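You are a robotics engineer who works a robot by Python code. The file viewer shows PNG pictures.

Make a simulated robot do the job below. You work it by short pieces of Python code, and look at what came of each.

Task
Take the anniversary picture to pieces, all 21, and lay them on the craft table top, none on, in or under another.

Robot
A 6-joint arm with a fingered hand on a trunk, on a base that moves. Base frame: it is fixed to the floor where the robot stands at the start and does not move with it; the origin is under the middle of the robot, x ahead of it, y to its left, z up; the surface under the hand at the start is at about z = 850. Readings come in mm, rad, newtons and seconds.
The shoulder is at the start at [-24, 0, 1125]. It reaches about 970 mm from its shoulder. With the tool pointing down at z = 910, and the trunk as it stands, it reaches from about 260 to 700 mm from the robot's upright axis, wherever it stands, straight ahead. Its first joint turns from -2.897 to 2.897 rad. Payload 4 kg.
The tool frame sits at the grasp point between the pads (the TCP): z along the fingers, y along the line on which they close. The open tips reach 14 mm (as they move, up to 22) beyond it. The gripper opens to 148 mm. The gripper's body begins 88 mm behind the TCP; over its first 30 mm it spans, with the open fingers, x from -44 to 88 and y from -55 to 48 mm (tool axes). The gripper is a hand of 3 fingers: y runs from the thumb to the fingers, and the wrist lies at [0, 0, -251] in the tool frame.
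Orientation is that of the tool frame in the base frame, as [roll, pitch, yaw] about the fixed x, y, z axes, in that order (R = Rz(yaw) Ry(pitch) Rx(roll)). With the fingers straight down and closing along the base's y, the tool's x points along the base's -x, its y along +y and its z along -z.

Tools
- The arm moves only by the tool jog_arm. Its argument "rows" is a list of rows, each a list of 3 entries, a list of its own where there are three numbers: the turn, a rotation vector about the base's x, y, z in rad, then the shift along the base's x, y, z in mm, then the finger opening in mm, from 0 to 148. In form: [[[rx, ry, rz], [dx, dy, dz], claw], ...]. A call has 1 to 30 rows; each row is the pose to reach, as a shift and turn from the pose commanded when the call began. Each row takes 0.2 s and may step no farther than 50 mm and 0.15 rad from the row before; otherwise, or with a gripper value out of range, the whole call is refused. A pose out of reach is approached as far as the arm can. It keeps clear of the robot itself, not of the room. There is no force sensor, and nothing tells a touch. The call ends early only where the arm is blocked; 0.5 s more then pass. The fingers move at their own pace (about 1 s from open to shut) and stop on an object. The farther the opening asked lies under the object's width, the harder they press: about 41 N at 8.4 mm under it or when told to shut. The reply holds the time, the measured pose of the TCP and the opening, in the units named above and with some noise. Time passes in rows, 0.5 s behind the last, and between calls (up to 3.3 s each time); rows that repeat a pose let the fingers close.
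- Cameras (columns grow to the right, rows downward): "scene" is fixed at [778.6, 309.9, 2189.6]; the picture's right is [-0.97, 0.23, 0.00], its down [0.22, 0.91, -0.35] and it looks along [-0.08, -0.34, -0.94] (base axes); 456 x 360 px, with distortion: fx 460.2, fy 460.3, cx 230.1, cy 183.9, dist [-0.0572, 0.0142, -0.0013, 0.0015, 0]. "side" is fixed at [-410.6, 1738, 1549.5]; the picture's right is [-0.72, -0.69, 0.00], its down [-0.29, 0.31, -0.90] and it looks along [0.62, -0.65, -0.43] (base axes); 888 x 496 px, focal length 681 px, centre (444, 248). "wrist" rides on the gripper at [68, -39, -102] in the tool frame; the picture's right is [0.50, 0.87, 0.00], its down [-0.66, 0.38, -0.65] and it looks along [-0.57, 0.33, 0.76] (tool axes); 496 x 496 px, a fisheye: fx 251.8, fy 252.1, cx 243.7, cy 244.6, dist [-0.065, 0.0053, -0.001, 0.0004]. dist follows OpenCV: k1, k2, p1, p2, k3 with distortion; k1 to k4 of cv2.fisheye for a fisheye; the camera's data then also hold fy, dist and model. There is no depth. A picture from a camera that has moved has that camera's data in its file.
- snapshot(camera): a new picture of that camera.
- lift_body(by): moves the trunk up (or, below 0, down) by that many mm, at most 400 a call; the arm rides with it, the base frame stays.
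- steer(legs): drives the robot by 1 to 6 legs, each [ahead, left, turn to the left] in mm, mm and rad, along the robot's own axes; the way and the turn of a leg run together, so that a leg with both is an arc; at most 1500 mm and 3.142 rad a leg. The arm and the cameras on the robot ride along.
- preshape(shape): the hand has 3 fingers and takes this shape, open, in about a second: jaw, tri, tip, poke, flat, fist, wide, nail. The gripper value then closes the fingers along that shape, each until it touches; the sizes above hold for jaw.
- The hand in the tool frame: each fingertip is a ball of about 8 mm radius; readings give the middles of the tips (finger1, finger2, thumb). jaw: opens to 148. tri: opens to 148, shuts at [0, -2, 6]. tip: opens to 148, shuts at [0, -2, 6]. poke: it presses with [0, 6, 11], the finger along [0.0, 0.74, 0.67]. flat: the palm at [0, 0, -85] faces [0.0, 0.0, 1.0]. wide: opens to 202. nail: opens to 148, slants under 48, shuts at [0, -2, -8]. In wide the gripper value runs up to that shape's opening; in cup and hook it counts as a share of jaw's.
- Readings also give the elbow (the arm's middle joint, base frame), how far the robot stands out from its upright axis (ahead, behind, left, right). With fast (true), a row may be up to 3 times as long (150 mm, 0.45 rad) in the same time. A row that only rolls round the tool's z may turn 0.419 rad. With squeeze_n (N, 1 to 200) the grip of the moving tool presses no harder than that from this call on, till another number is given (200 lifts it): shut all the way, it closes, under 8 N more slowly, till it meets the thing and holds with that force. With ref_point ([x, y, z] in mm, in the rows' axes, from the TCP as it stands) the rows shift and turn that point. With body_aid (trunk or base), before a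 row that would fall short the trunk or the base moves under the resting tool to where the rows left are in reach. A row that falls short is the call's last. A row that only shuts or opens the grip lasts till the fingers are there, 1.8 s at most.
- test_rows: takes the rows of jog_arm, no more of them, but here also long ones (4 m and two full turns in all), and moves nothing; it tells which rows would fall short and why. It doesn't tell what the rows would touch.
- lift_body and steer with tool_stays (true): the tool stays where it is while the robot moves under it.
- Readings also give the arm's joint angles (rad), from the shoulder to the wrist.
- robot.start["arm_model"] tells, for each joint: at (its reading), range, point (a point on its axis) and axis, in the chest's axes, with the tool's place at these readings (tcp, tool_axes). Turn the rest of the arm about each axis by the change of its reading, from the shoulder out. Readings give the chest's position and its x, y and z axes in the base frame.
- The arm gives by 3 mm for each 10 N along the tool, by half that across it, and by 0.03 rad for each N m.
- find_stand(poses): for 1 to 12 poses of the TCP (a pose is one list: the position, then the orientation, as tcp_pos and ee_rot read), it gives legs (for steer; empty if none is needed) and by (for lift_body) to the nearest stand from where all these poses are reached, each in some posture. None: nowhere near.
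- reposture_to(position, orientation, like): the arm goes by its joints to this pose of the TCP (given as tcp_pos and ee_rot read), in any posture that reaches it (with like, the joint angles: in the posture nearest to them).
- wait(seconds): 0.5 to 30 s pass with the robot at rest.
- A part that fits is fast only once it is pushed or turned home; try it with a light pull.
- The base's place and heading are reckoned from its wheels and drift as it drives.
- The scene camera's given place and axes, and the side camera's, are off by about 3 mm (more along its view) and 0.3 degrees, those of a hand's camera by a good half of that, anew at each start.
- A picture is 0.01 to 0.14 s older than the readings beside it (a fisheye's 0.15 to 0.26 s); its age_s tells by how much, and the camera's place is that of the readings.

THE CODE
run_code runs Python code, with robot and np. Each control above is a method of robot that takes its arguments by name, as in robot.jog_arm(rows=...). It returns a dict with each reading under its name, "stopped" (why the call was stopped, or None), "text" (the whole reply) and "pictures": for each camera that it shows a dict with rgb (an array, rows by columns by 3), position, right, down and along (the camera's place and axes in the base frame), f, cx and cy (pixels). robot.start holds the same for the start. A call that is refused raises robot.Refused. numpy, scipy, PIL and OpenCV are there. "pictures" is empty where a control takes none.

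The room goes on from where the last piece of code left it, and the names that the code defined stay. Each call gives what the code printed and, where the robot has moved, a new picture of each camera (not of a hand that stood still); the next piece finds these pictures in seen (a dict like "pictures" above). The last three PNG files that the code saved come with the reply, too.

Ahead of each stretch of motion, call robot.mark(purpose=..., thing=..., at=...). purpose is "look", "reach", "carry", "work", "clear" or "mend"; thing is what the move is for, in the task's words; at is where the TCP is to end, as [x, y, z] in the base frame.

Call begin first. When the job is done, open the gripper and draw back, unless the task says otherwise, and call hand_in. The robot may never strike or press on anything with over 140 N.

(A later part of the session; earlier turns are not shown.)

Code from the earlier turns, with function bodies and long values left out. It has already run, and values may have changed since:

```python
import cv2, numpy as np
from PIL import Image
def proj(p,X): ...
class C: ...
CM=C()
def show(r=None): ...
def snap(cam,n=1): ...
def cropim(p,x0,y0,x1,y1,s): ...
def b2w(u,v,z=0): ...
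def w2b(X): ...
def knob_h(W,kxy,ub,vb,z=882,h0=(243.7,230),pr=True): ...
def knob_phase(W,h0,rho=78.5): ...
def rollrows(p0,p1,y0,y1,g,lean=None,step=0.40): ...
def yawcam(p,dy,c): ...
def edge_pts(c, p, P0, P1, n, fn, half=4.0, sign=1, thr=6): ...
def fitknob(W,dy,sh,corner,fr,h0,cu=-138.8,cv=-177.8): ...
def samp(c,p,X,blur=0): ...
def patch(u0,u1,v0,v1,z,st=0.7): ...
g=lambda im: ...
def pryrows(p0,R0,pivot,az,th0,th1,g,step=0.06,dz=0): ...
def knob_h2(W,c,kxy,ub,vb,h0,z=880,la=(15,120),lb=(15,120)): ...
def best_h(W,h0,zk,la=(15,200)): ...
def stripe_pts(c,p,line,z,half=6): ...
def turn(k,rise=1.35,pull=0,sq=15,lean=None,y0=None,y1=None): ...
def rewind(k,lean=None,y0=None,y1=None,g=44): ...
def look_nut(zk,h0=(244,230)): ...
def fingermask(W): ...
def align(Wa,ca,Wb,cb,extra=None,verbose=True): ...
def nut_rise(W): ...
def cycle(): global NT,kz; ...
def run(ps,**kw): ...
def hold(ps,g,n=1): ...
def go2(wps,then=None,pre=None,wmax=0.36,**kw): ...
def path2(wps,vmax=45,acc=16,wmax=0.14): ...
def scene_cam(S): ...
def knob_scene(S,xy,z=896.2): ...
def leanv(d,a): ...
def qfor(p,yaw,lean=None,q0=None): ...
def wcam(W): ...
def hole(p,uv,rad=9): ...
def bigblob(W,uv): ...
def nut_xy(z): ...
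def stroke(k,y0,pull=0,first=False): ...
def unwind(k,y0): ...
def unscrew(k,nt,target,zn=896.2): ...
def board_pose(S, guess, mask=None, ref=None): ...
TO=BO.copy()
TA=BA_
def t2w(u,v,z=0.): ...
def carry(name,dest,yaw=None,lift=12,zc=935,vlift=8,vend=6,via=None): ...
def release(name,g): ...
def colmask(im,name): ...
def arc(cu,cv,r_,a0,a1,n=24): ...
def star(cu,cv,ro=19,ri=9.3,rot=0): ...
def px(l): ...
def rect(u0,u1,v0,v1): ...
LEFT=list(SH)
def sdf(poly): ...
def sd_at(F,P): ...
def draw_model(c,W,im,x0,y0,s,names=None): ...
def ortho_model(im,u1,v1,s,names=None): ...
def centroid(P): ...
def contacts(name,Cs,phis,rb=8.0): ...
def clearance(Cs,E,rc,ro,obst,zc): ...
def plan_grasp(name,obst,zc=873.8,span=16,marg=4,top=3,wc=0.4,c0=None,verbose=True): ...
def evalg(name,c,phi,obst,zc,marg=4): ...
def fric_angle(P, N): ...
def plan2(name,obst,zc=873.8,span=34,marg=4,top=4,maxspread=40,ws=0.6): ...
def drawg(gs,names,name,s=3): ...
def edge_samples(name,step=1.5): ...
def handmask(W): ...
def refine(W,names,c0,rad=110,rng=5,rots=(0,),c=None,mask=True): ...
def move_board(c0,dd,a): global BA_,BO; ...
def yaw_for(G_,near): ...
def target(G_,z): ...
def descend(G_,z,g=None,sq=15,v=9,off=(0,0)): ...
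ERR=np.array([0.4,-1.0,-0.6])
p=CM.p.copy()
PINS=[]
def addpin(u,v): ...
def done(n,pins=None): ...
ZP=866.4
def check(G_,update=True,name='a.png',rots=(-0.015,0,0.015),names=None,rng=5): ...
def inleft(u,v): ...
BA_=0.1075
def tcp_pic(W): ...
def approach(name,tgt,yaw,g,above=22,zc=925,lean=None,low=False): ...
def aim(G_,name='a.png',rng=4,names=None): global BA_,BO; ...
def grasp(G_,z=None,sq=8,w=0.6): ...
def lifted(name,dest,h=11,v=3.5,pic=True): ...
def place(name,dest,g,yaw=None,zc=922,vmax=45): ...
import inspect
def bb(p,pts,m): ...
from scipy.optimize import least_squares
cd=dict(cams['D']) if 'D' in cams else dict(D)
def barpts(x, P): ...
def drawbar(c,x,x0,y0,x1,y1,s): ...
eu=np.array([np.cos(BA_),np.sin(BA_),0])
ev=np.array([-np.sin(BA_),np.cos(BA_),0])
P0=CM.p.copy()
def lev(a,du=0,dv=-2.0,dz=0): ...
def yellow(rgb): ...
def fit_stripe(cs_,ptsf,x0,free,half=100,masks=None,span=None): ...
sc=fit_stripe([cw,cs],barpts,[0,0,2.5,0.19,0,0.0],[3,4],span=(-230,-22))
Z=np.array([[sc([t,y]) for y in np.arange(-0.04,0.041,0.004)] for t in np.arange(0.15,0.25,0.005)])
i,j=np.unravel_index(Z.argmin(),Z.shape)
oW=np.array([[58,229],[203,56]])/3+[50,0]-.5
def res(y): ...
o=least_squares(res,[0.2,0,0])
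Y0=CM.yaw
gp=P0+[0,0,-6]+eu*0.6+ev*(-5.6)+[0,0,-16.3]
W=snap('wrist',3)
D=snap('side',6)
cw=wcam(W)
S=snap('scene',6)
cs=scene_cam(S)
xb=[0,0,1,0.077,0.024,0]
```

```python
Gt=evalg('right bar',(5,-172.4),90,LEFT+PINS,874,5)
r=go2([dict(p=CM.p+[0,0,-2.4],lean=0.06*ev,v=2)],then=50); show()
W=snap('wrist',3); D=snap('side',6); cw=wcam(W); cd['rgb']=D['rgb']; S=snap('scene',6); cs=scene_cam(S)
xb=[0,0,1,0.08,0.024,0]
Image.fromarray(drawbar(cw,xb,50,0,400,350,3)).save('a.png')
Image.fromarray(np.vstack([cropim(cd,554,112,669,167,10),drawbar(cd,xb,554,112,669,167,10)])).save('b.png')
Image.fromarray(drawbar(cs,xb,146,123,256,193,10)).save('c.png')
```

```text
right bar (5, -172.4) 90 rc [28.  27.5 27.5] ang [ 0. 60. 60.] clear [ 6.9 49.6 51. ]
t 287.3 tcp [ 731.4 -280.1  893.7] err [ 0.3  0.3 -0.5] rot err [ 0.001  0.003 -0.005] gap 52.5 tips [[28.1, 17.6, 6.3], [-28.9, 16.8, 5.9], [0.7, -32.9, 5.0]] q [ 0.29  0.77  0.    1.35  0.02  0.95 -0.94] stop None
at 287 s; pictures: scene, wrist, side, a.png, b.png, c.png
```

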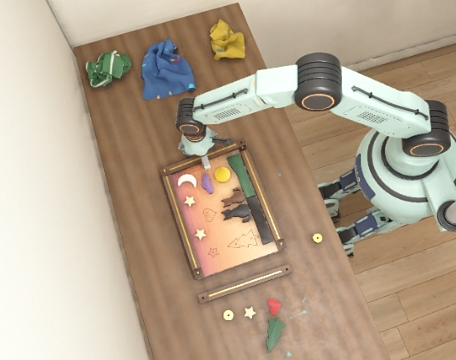

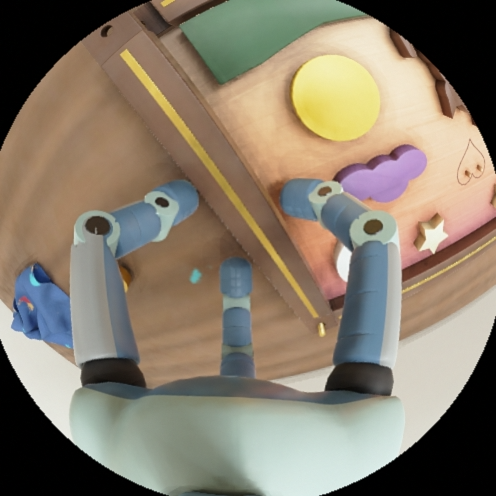

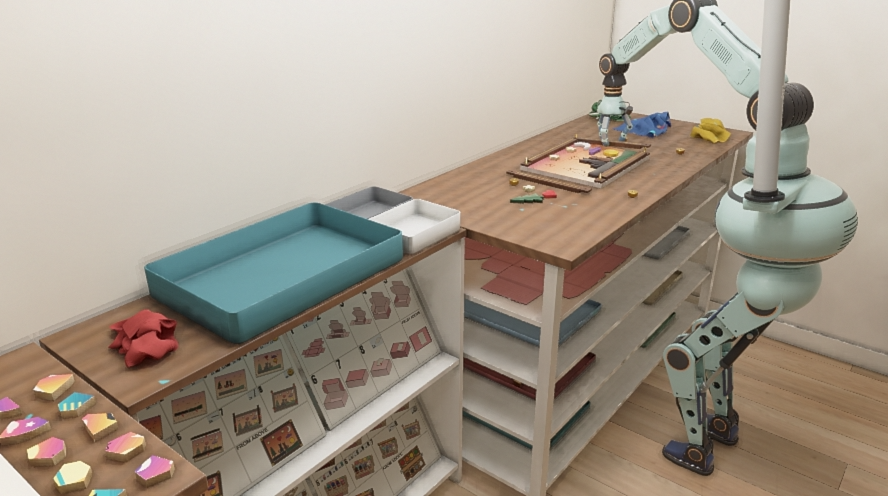

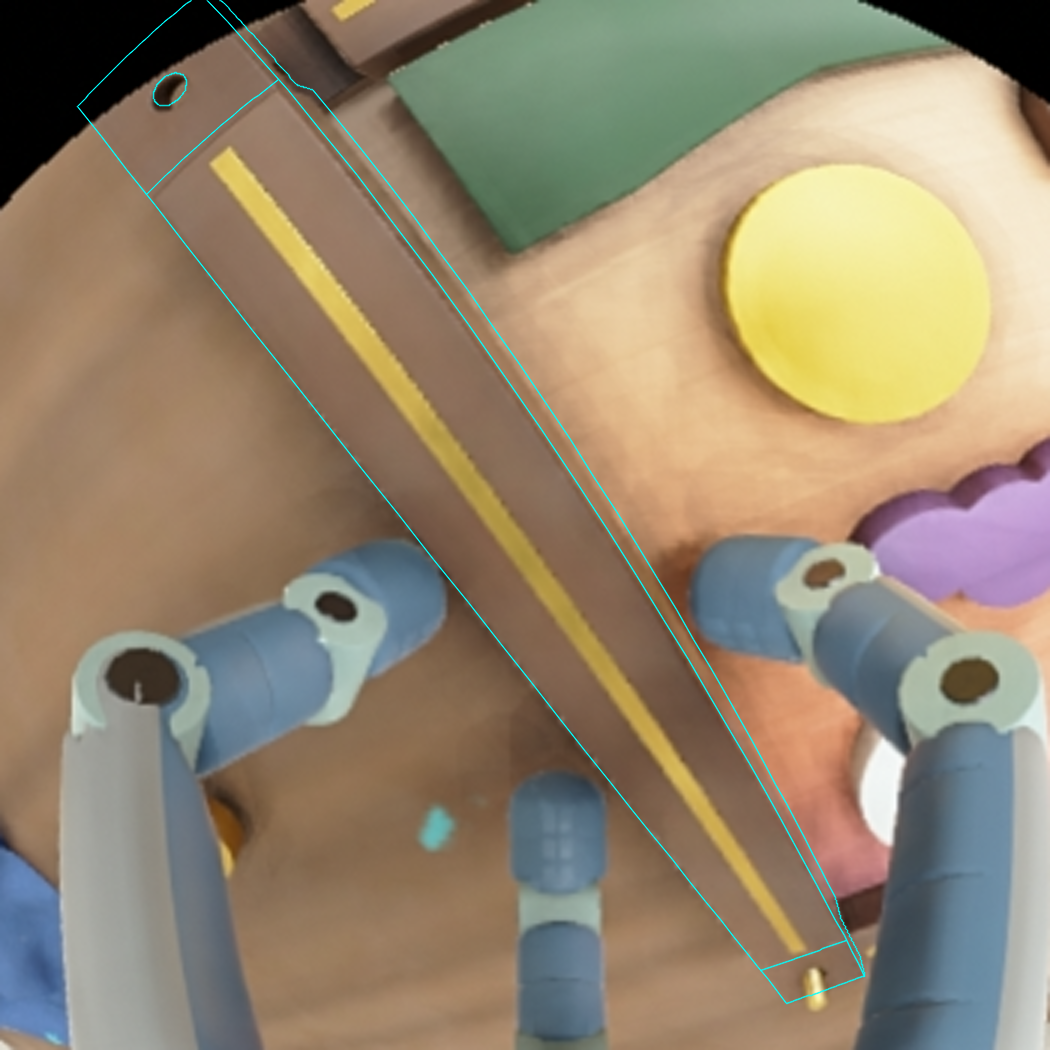

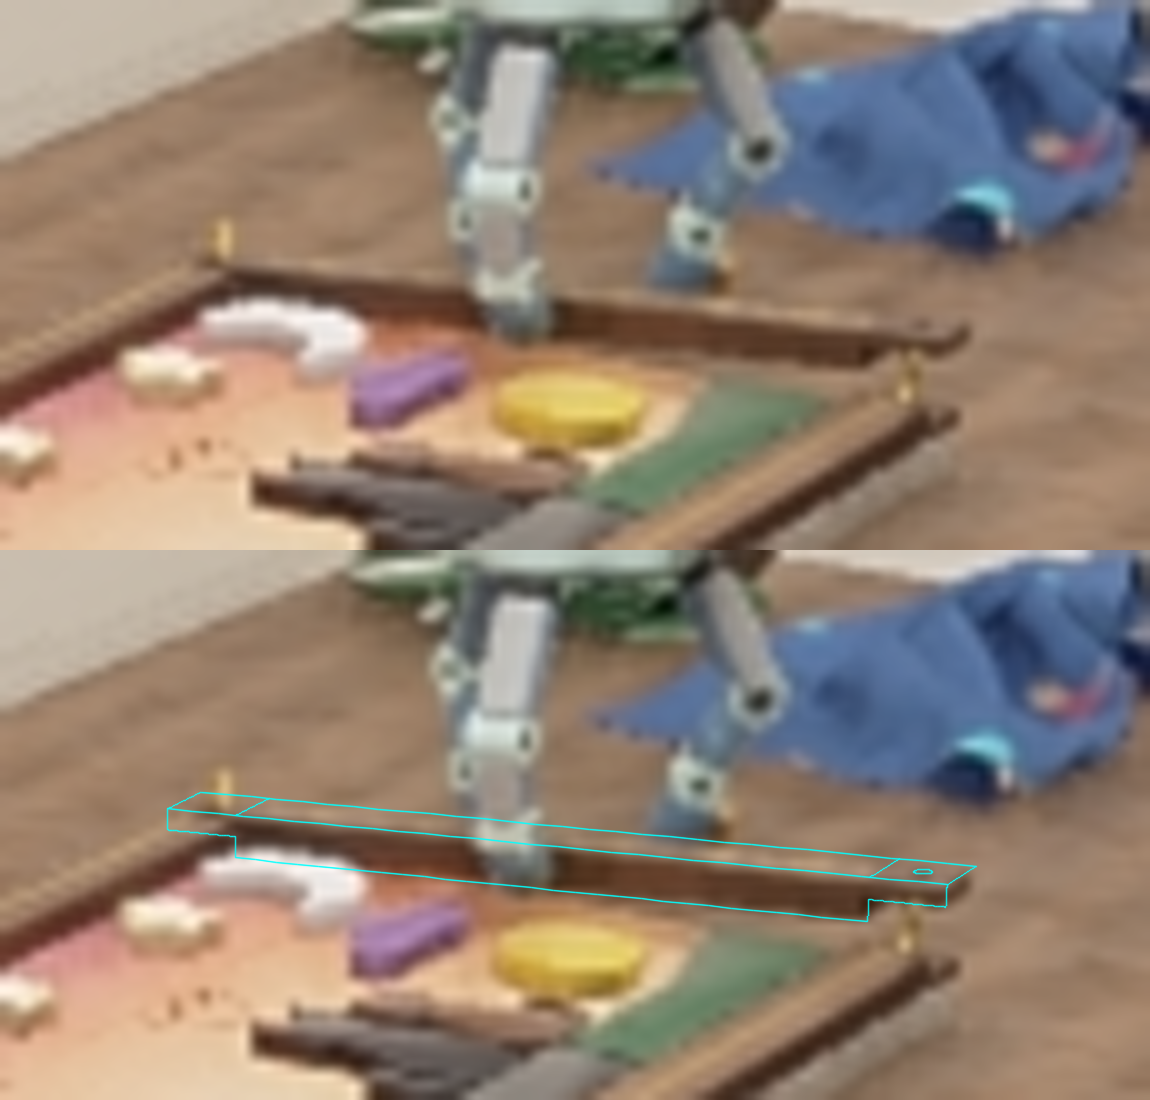

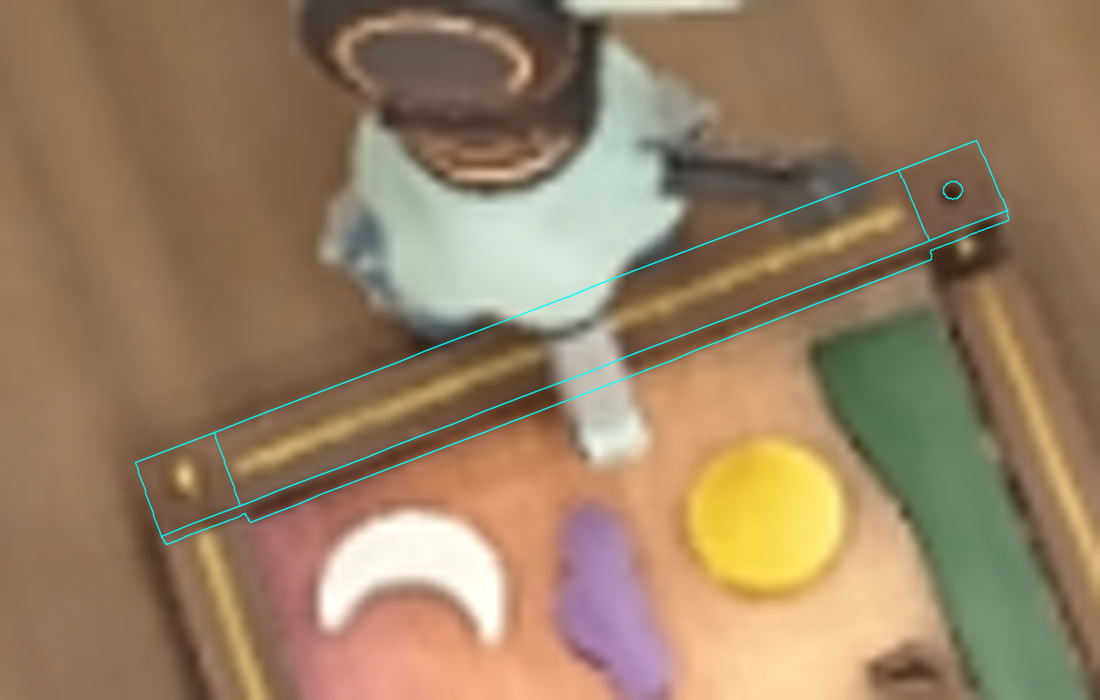

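```python
print('hand in picture',w2b(tcp_pic(W)),tcp_pic(W))
t=CM.p+eu*6+ev*1.6+[0,0,-4.2]
r=go2([dict(p=t,lean=0.07*ev,v=5)],then=35,squeeze_n=10); show()
W=snap('wrist',3); cw=wcam(W)
Image.fromarray(drawbar(cw,xb,50,0,400,350,3)).save('a.png')
```

```text
hand in picture [   0.56787842 -176.76054535] [ 731.62978189 -280.17925461  894.2951208 ]
t 289.3 tcp [ 738.3 -278.   890. ] err [1.4 0.1 0. ] rot err [ 0.004  0.003 -0.004] gap 36.4 tips [[22.6, 12.9, 4.6], [-17.1, 6.3, 2.9], [-0.7, -21.9, 4.2]] q [ 0.28  0.79  0.    1.31  0.02  0.98 -0.94] stop None
at 289 s; pictures: scene, wrist, side, a.png
```

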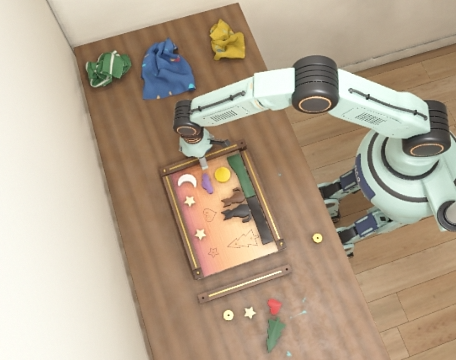

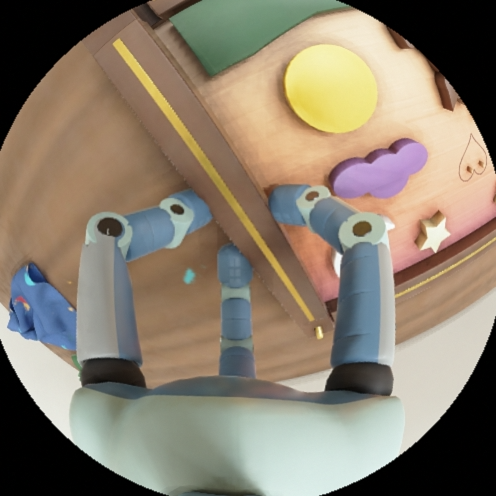

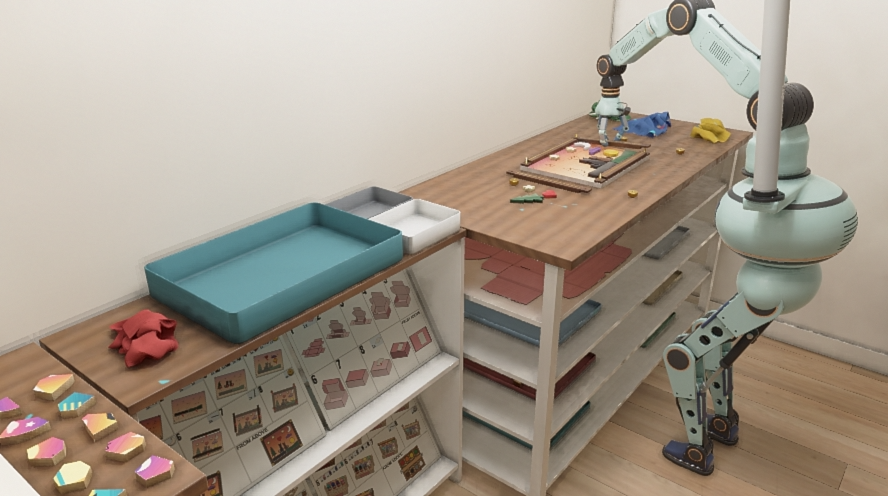

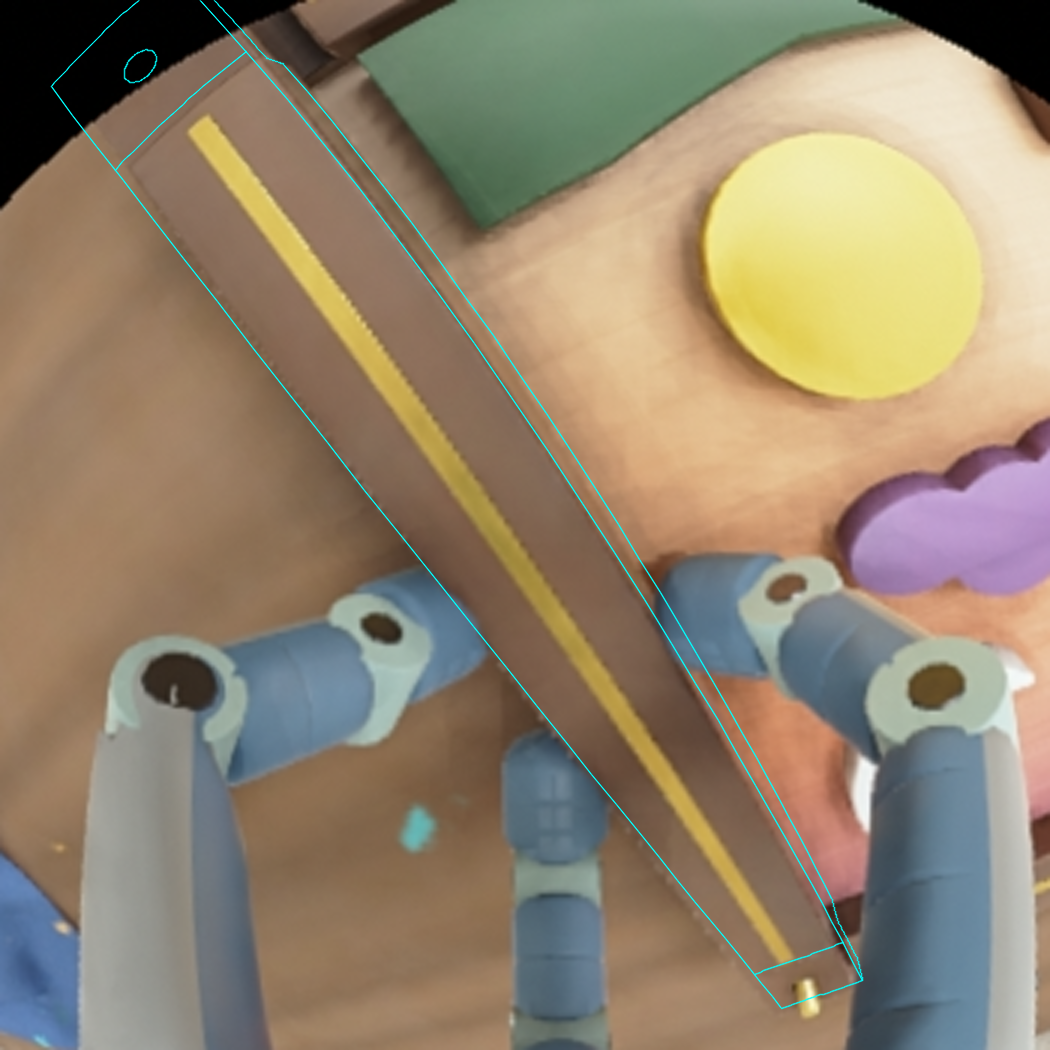

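```python
dest=t2w(6,-243-7,ZP)
robot.mark(purpose='carry',thing='right frame bar',at=[float(a) for a in dest])
r=go2([dict(p=CM.p+[0,0,15]+eu*(-0.3),lean=0*ev,v=3)]); show()
W=snap('wrist',3); D=snap('side',6); cw=wcam(W); cd['rgb']=D['rgb']
xb=[0,0,25,0.0,0.024,0]
Image.fromarray(drawbar(cw,xb,50,0,400,350,3)).save('a.png')
Image.fromarray(cropim(cd,554,112,669,167,10)).save('b.png')
```

```text
t 291.4 tcp [ 737.9 -279.5  905. ] err [ 1.3 -1.3  0. ] rot err [ 0.004  0.004 -0.003] gap 33.5 tips [[23.2, 13.8, 6.2], [-19.1, 8.7, 5.0], [0.8, -23.3, 4.8]] q [ 0.29  0.73  0.    1.4   0.05  0.9  -0.97] stop None
at 291 s; pictures: scene, wrist, side, a.png, b.png
```

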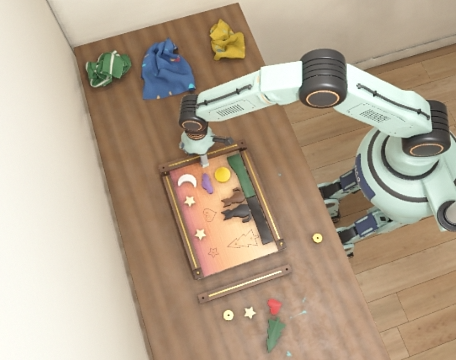

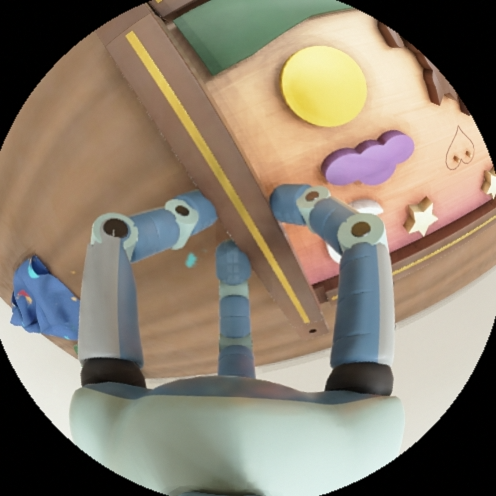

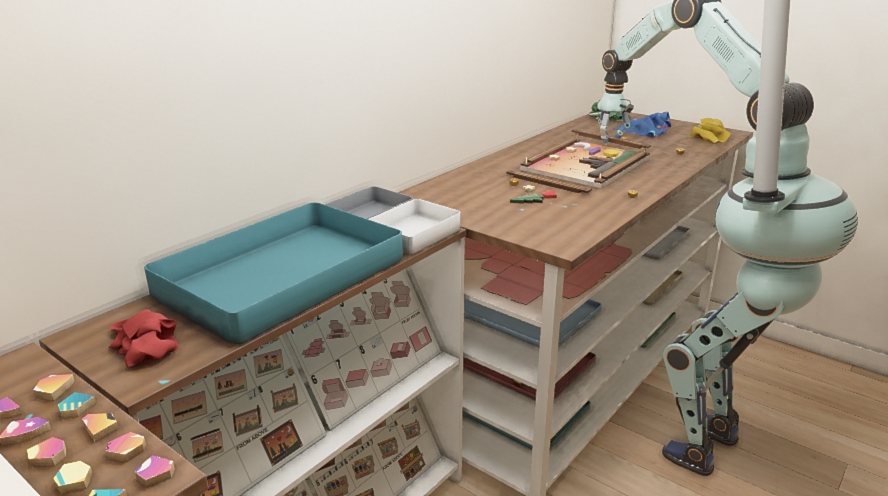

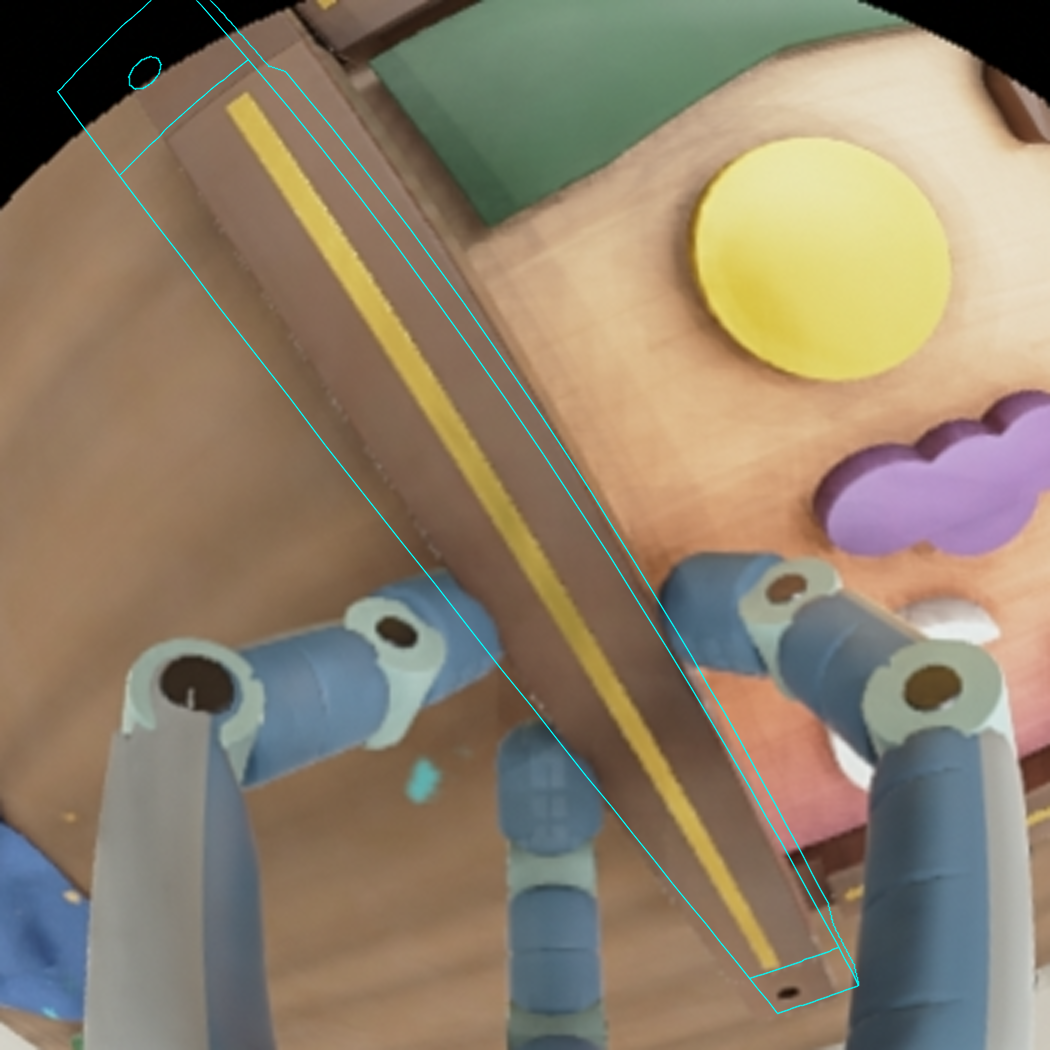

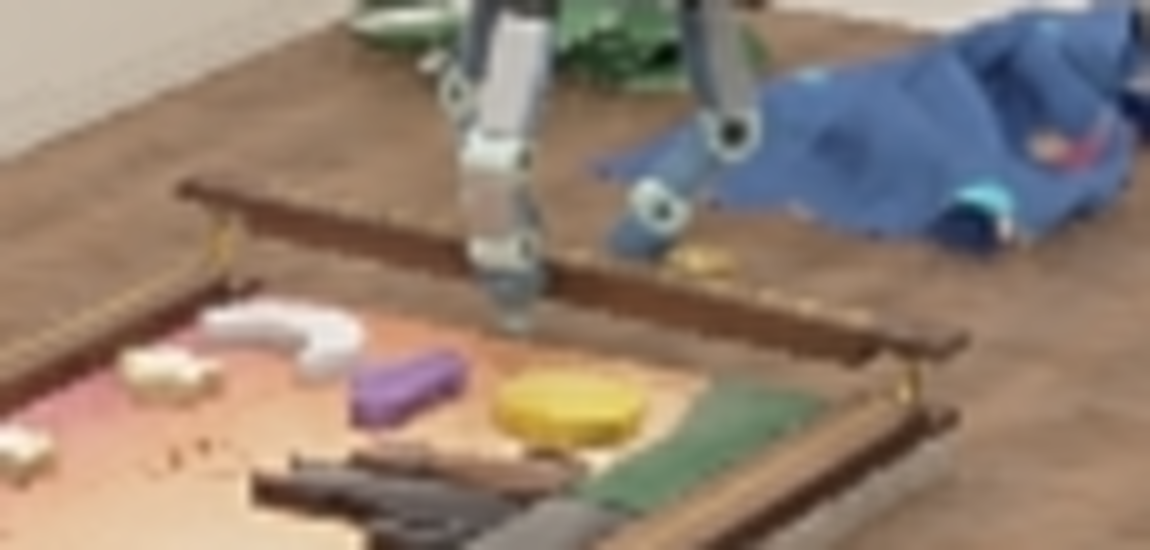

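```python
r=go2([dict(p=CM.p+[0,0,11],v=4)]); show()
W=snap('wrist',3); D=snap('side',6); cw=wcam(W); cd['rgb']=D['rgb']; S=snap('scene',6); cs=scene_cam(S)
Image.fromarray(cropim(cd,554,112,669,167,10)).save('b.png')
xb=[0,-5,42,-0.04,-0.025,0]
Image.fromarray(drawbar(cw,xb,50,0,400,350,3)).save('a.png')
Image.fromarray(drawbar(cs,xb,146,113,256,183,10)).save('c.png')
```

```text
t 292.4 tcp [ 738.2 -279.   915.9] err [ 1.6 -0.8 -0.1] rot err [ 0.004  0.004 -0.003] gap 34.7 tips [[22.5, 12.9, 6.2], [-20.9, 12.0, 4.6], [0.2, -24.6, 5.5]] q [ 0.29  0.71  0.    1.39  0.05  0.92 -0.97] stop None
at 292 s; pictures: scene, wrist, side, b.png, a.png, c.png
```

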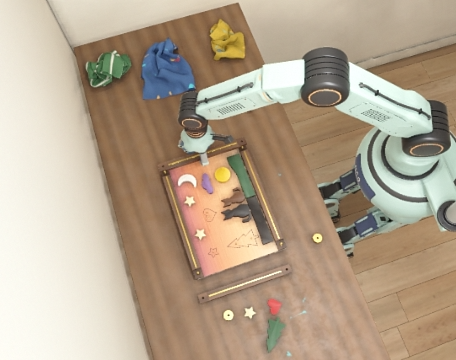

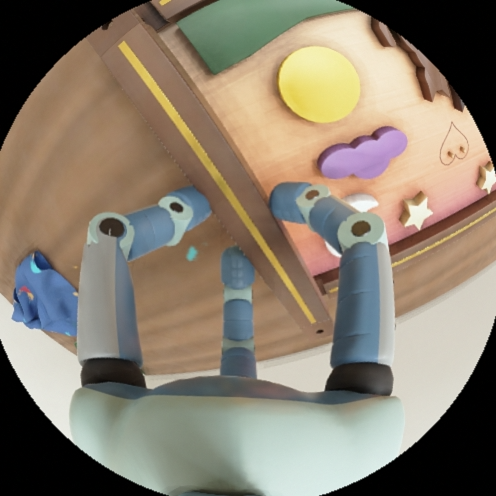

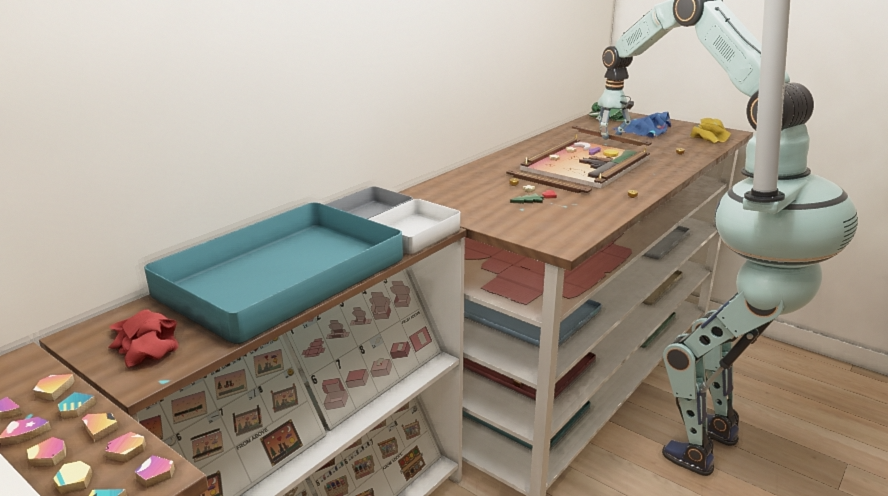

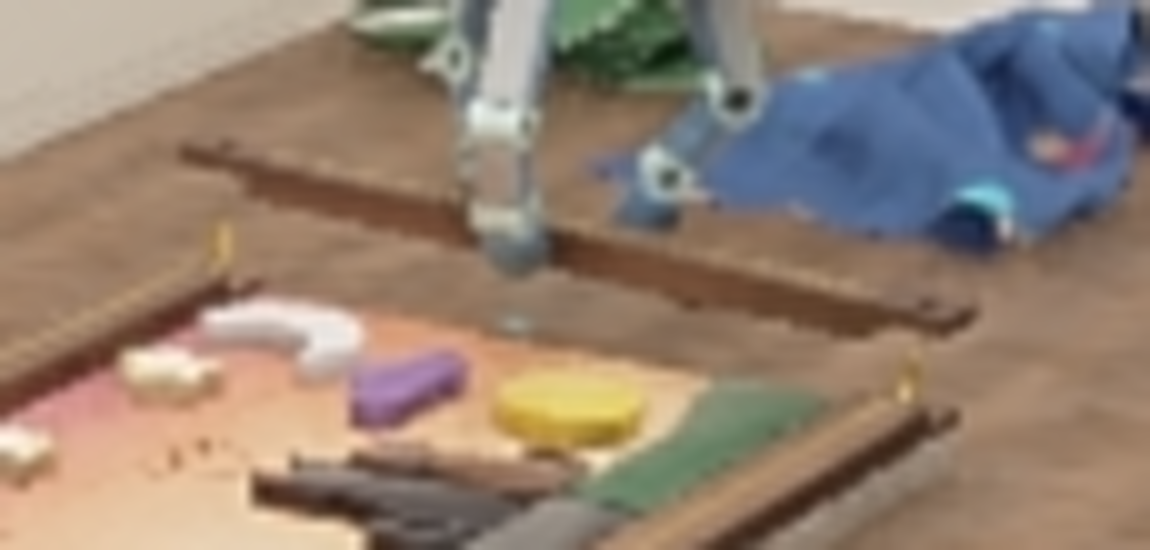

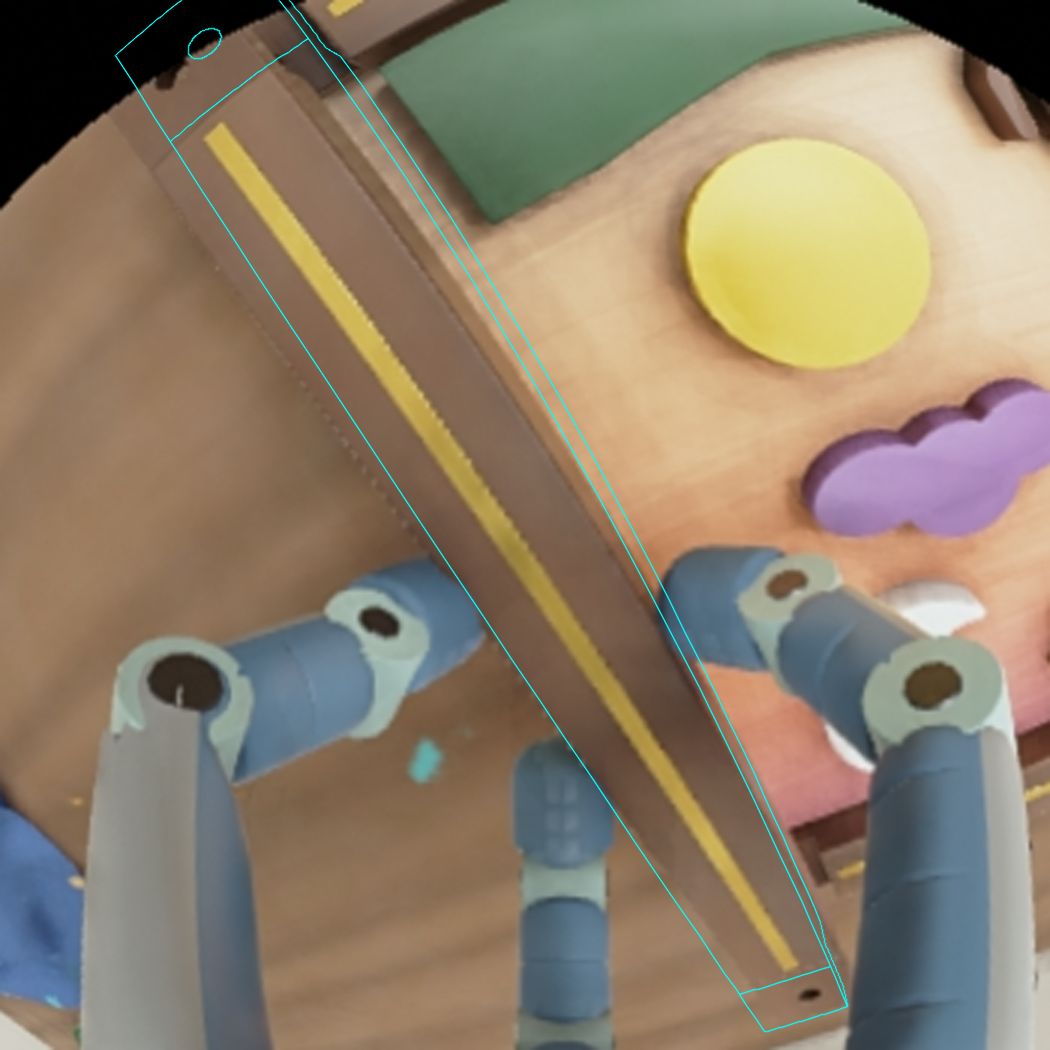

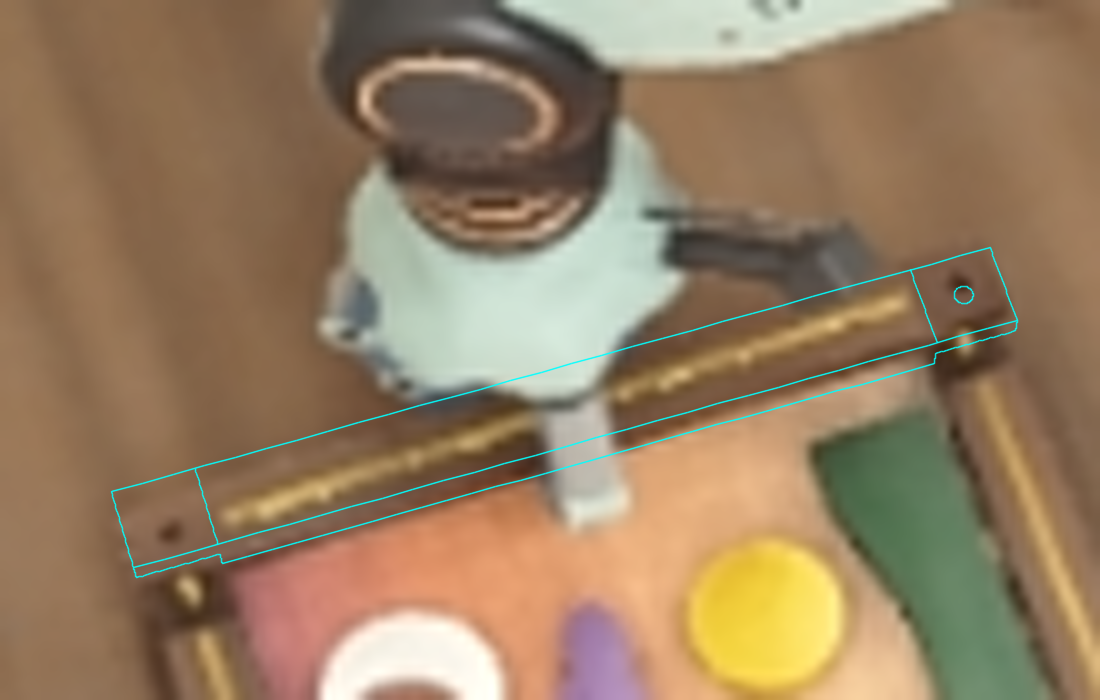

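```python
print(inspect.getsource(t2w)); print(w2t(b2w(0,-178.4)) if 'w2t' in globals() else '', w2t(b2w(139,-178.4)),w2t(b2w(-139,-178.4)))
dest=t2w(6,-250,866.0)
p=CM.p.copy()
r=go2([dict(p=[dest[0],dest[1],p[2]+2],b=30,ba=35,yaw=CM.yaw-0.02,v=22),dict(p=dest+[0,0,9],v=16),dict(p=dest,v=4)]); show()
W=snap('wrist',1); Image.fromarray(cropim(W,50,0,400,350,3)).save('c.png')
r=release('right frame bar',52); show()
LEFT.remove('right bar')
S=snap('scene',6); cs=scene_cam(S); Image.fromarray(cropim(cs,136,93,276,233,7)).save('a.png')
```

```text
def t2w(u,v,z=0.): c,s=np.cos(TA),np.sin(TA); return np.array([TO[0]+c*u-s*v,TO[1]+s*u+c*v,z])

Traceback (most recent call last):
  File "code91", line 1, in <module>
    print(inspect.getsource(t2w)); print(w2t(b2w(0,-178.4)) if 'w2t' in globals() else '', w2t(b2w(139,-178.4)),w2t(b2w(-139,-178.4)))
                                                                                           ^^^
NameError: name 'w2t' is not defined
at 292 s; pictures: none, as the robot has not moved
```

```python
def w2t(p):
    c,s=np.cos(TA),np.sin(TA); d=np.array(p)[:2]-np.array(TO)[:2]; return np.array([c*d[0]+s*d[1],-s*d[0]+c*d[1]])
print(TA,BA_,[w2t(b2w(*q)).round() for q in [(139.6,-178.4),(-139.6,-178.4),(139.6,178.4),(-139.6,178.4)]])
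dest=t2w(6,-250,866.0)
p=CM.p.copy()
r=go2([dict(p=[dest[0],dest[1],p[2]+2],b=30,ba=35,yaw=CM.yaw-0.02+(TA-BA_),v=22),dict(p=dest+[0,0,9],v=16),dict(p=dest,v=4)]); show()
W=snap('wrist',1); Image.fromarray(cropim(W,50,0,400,350,3)).save('c.png')
r=release('right frame bar',52); show()
LEFT.remove('right bar')
S=snap('scene',6); cs=scene_cam(S); Image.fromarray(cropim(cs,136,93,276,233,7)).save('a.png')
```

```text
0.08321998748939369 0.1075 [array([ 140., -172.]), array([-139., -179.]), array([132., 185.]), array([-147.,  178.])]
t 294.6 tcp [ 743.1 -357.   864.7] err [ 0.4 -1.2 -1.3] rot err [-0.001  0.001  0.001] gap 35.4 tips [[22.5, 12.9, 6.2], [-20.9, 12.0, 4.6], [0.2, -24.6, 5.5]] q [ 0.4   0.87  0.    1.23  0.06  0.92 -1.05] stop None
t 295.7 tcp [ 743.1 -357.   864.9] err [ 0.4 -1.2 -1.1] rot err [-0.001  0.001  0.001] gap 51.4 tips [[29.8, 17.2, 5.9], [-29.0, 17.9, 6.0], [0.2, -33.8, 5.2]] q [ 0.4   0.87  0.    1.23  0.06  0.92 -1.05] stop None
at 296 s; pictures: scene, wrist, side, c.png, a.png
```

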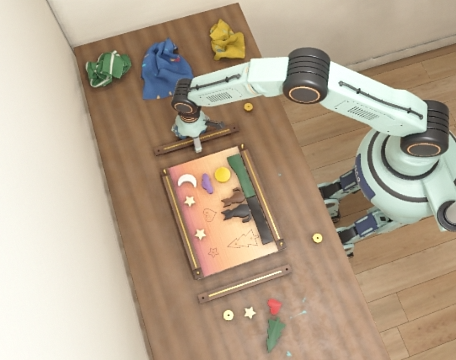

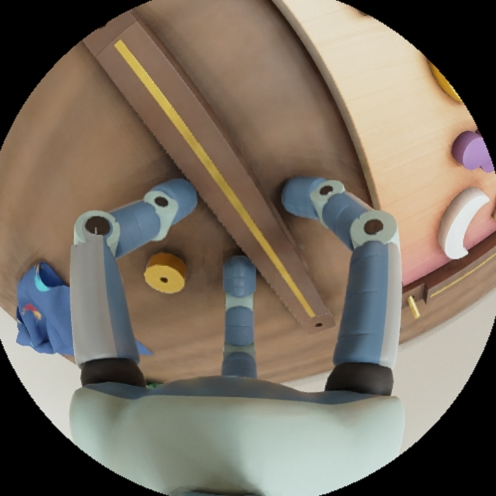

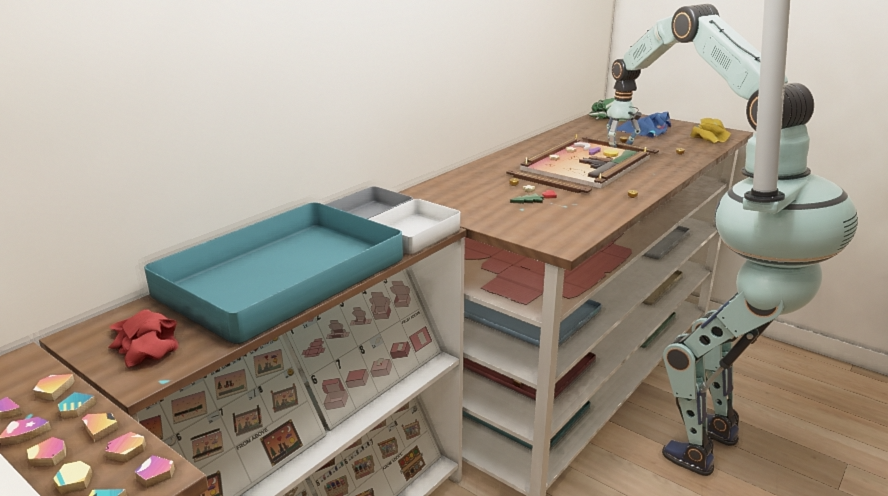

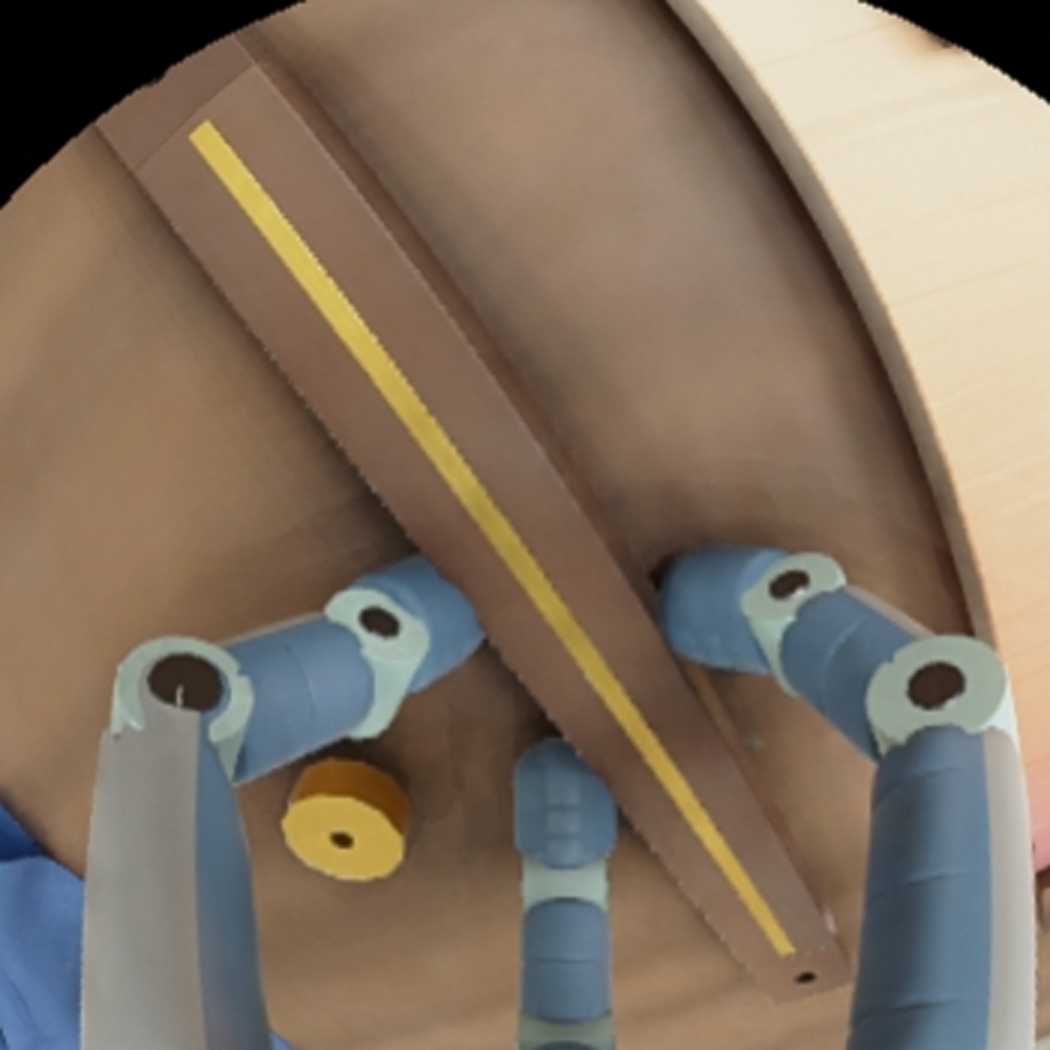

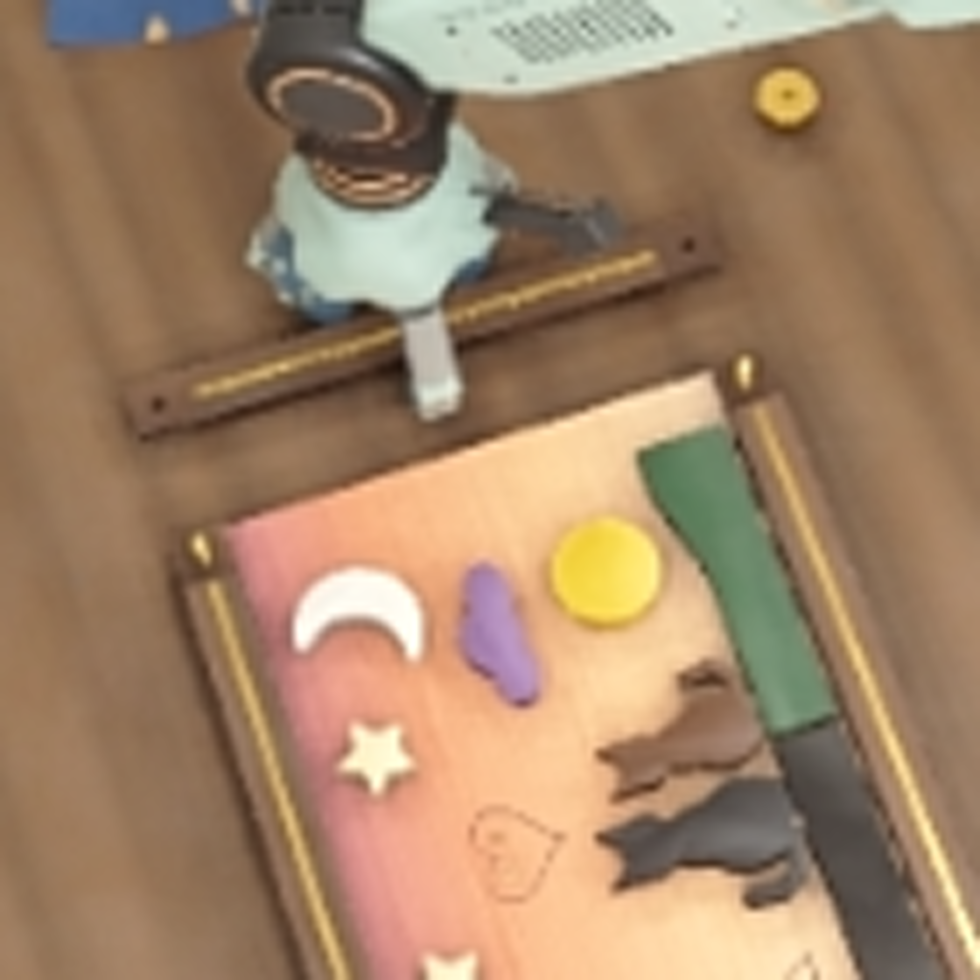

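```python
G=evalg('far bar',(133.0,0),60,LEFT+PINS,874,7)
yaw=yaw_for(G,CM.yaw); tgt=target(G,881.0); print(yaw,tgt)
approach('far frame bar',tgt,yaw,54,above=22); show()
aim(G,rng=5)
```

```text
far bar (133.0, 0) 60 rc [29. 27. 29.] ang [60.  0. 60.] clear [44.5 24.5 43.8]
-1.4632963267948966 [843.93224916 -89.23002167 881.6       ]
t 298.3 tcp [844.5 -90.9 902.5] err [ 0.6 -1.7 -1.1] rot err [-0.002  0.005 -0.004] gap 53.1 tips [[29.8, 17.2, 5.9], [-30.5, 16.4, 5.7], [0.0, -35.5, 6.2]] q [-0.03  0.98  0.    0.88 -0.    1.16 -0.07] stop None
board shift [-1.25 -0.5 ] -0.007 score 1.18 384
cmd by hand camera [843.2 -90.5] by scene camera [843.9 -89.2] now [843.9 -89.2 903.6] tcp in picture [843.9 -89.6 904.4]
at 298 s; pictures: scene, wrist, side, a.png
```

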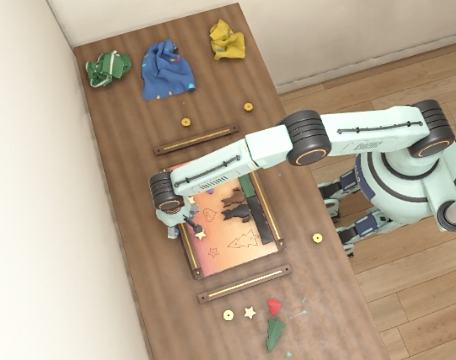

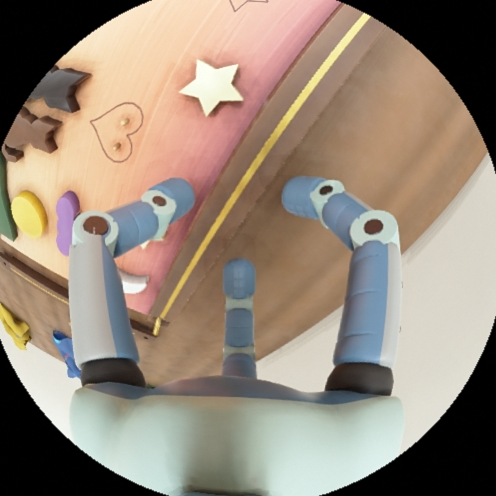

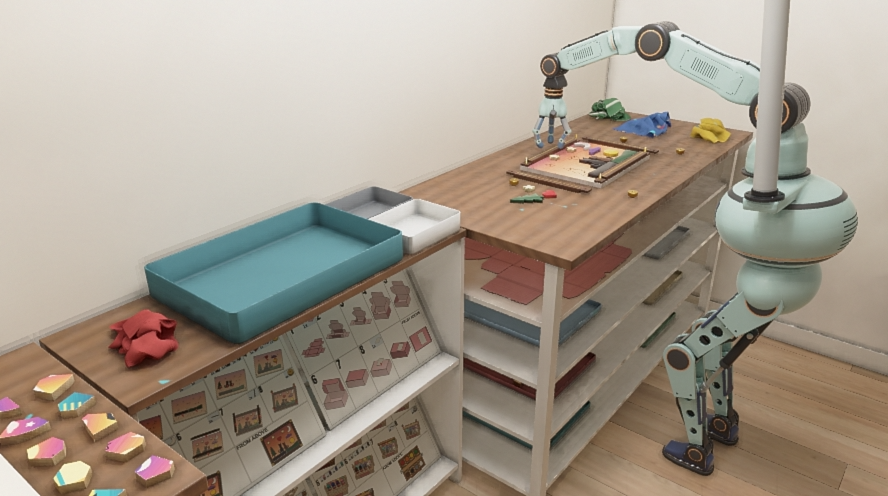

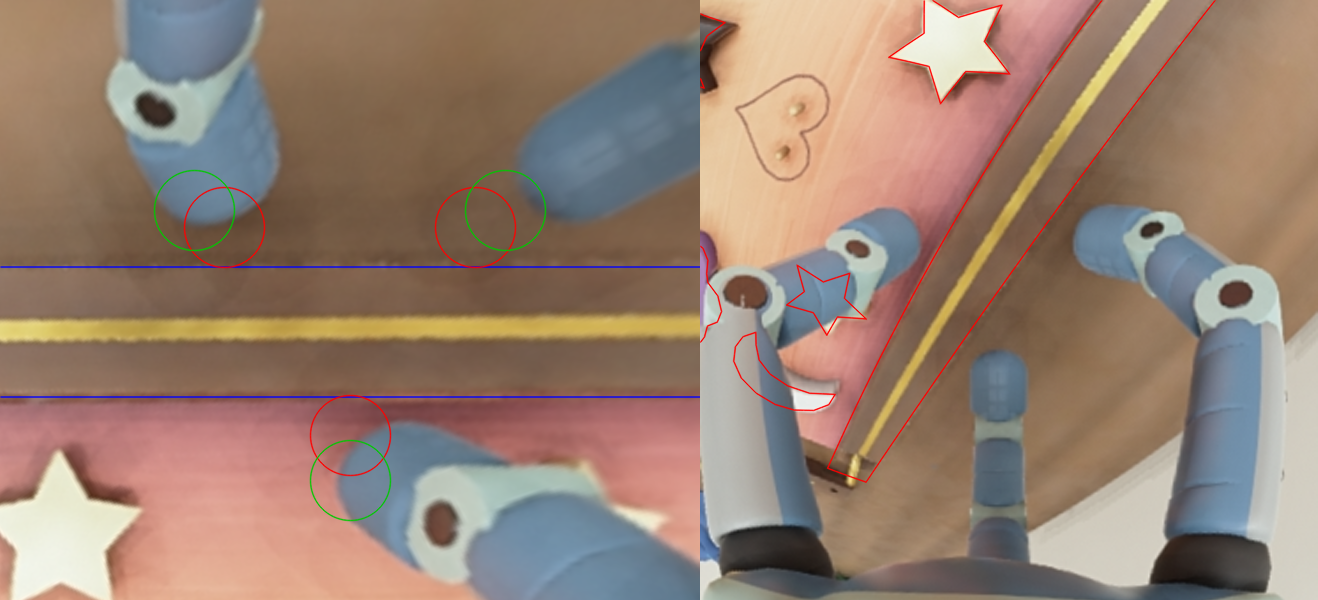

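```python
t=np.array([843.9,-89.9,881.8])
r=go2([dict(p=t+[0,0,12],yaw=CM.yaw+0.004,v=12,b=8),dict(p=t,v=8)],then=35,squeeze_n=10); show()
W=snap('wrist',2); Image.fromarray(cropim(W,100,0,450,350,3)).save('a.png')
print([np.round(np.hypot(*q[:2]),1) for q in r['fingertips']])
rr=robot.snapshot(camera='wrist'); print(rr.get('fingertips'))
```

```text
t 300.5 tcp [843.6 -90.2 882.5] err [-0.3 -0.3  0.7] rot err [-0.001  0.003 -0.008] gap 34.8 tips [[12.9, 11.2, 3.1], [-15.5, 11.4, 4.0], [0.0, -26.0, 5.7]] q [-0.03  1.01  0.    0.88 -0.    1.13 -0.07] stop None
[np.float64(17.1), np.float64(19.2), np.float64(26.0)]
None
at 300 s; pictures: scene, wrist, side, a.png
```

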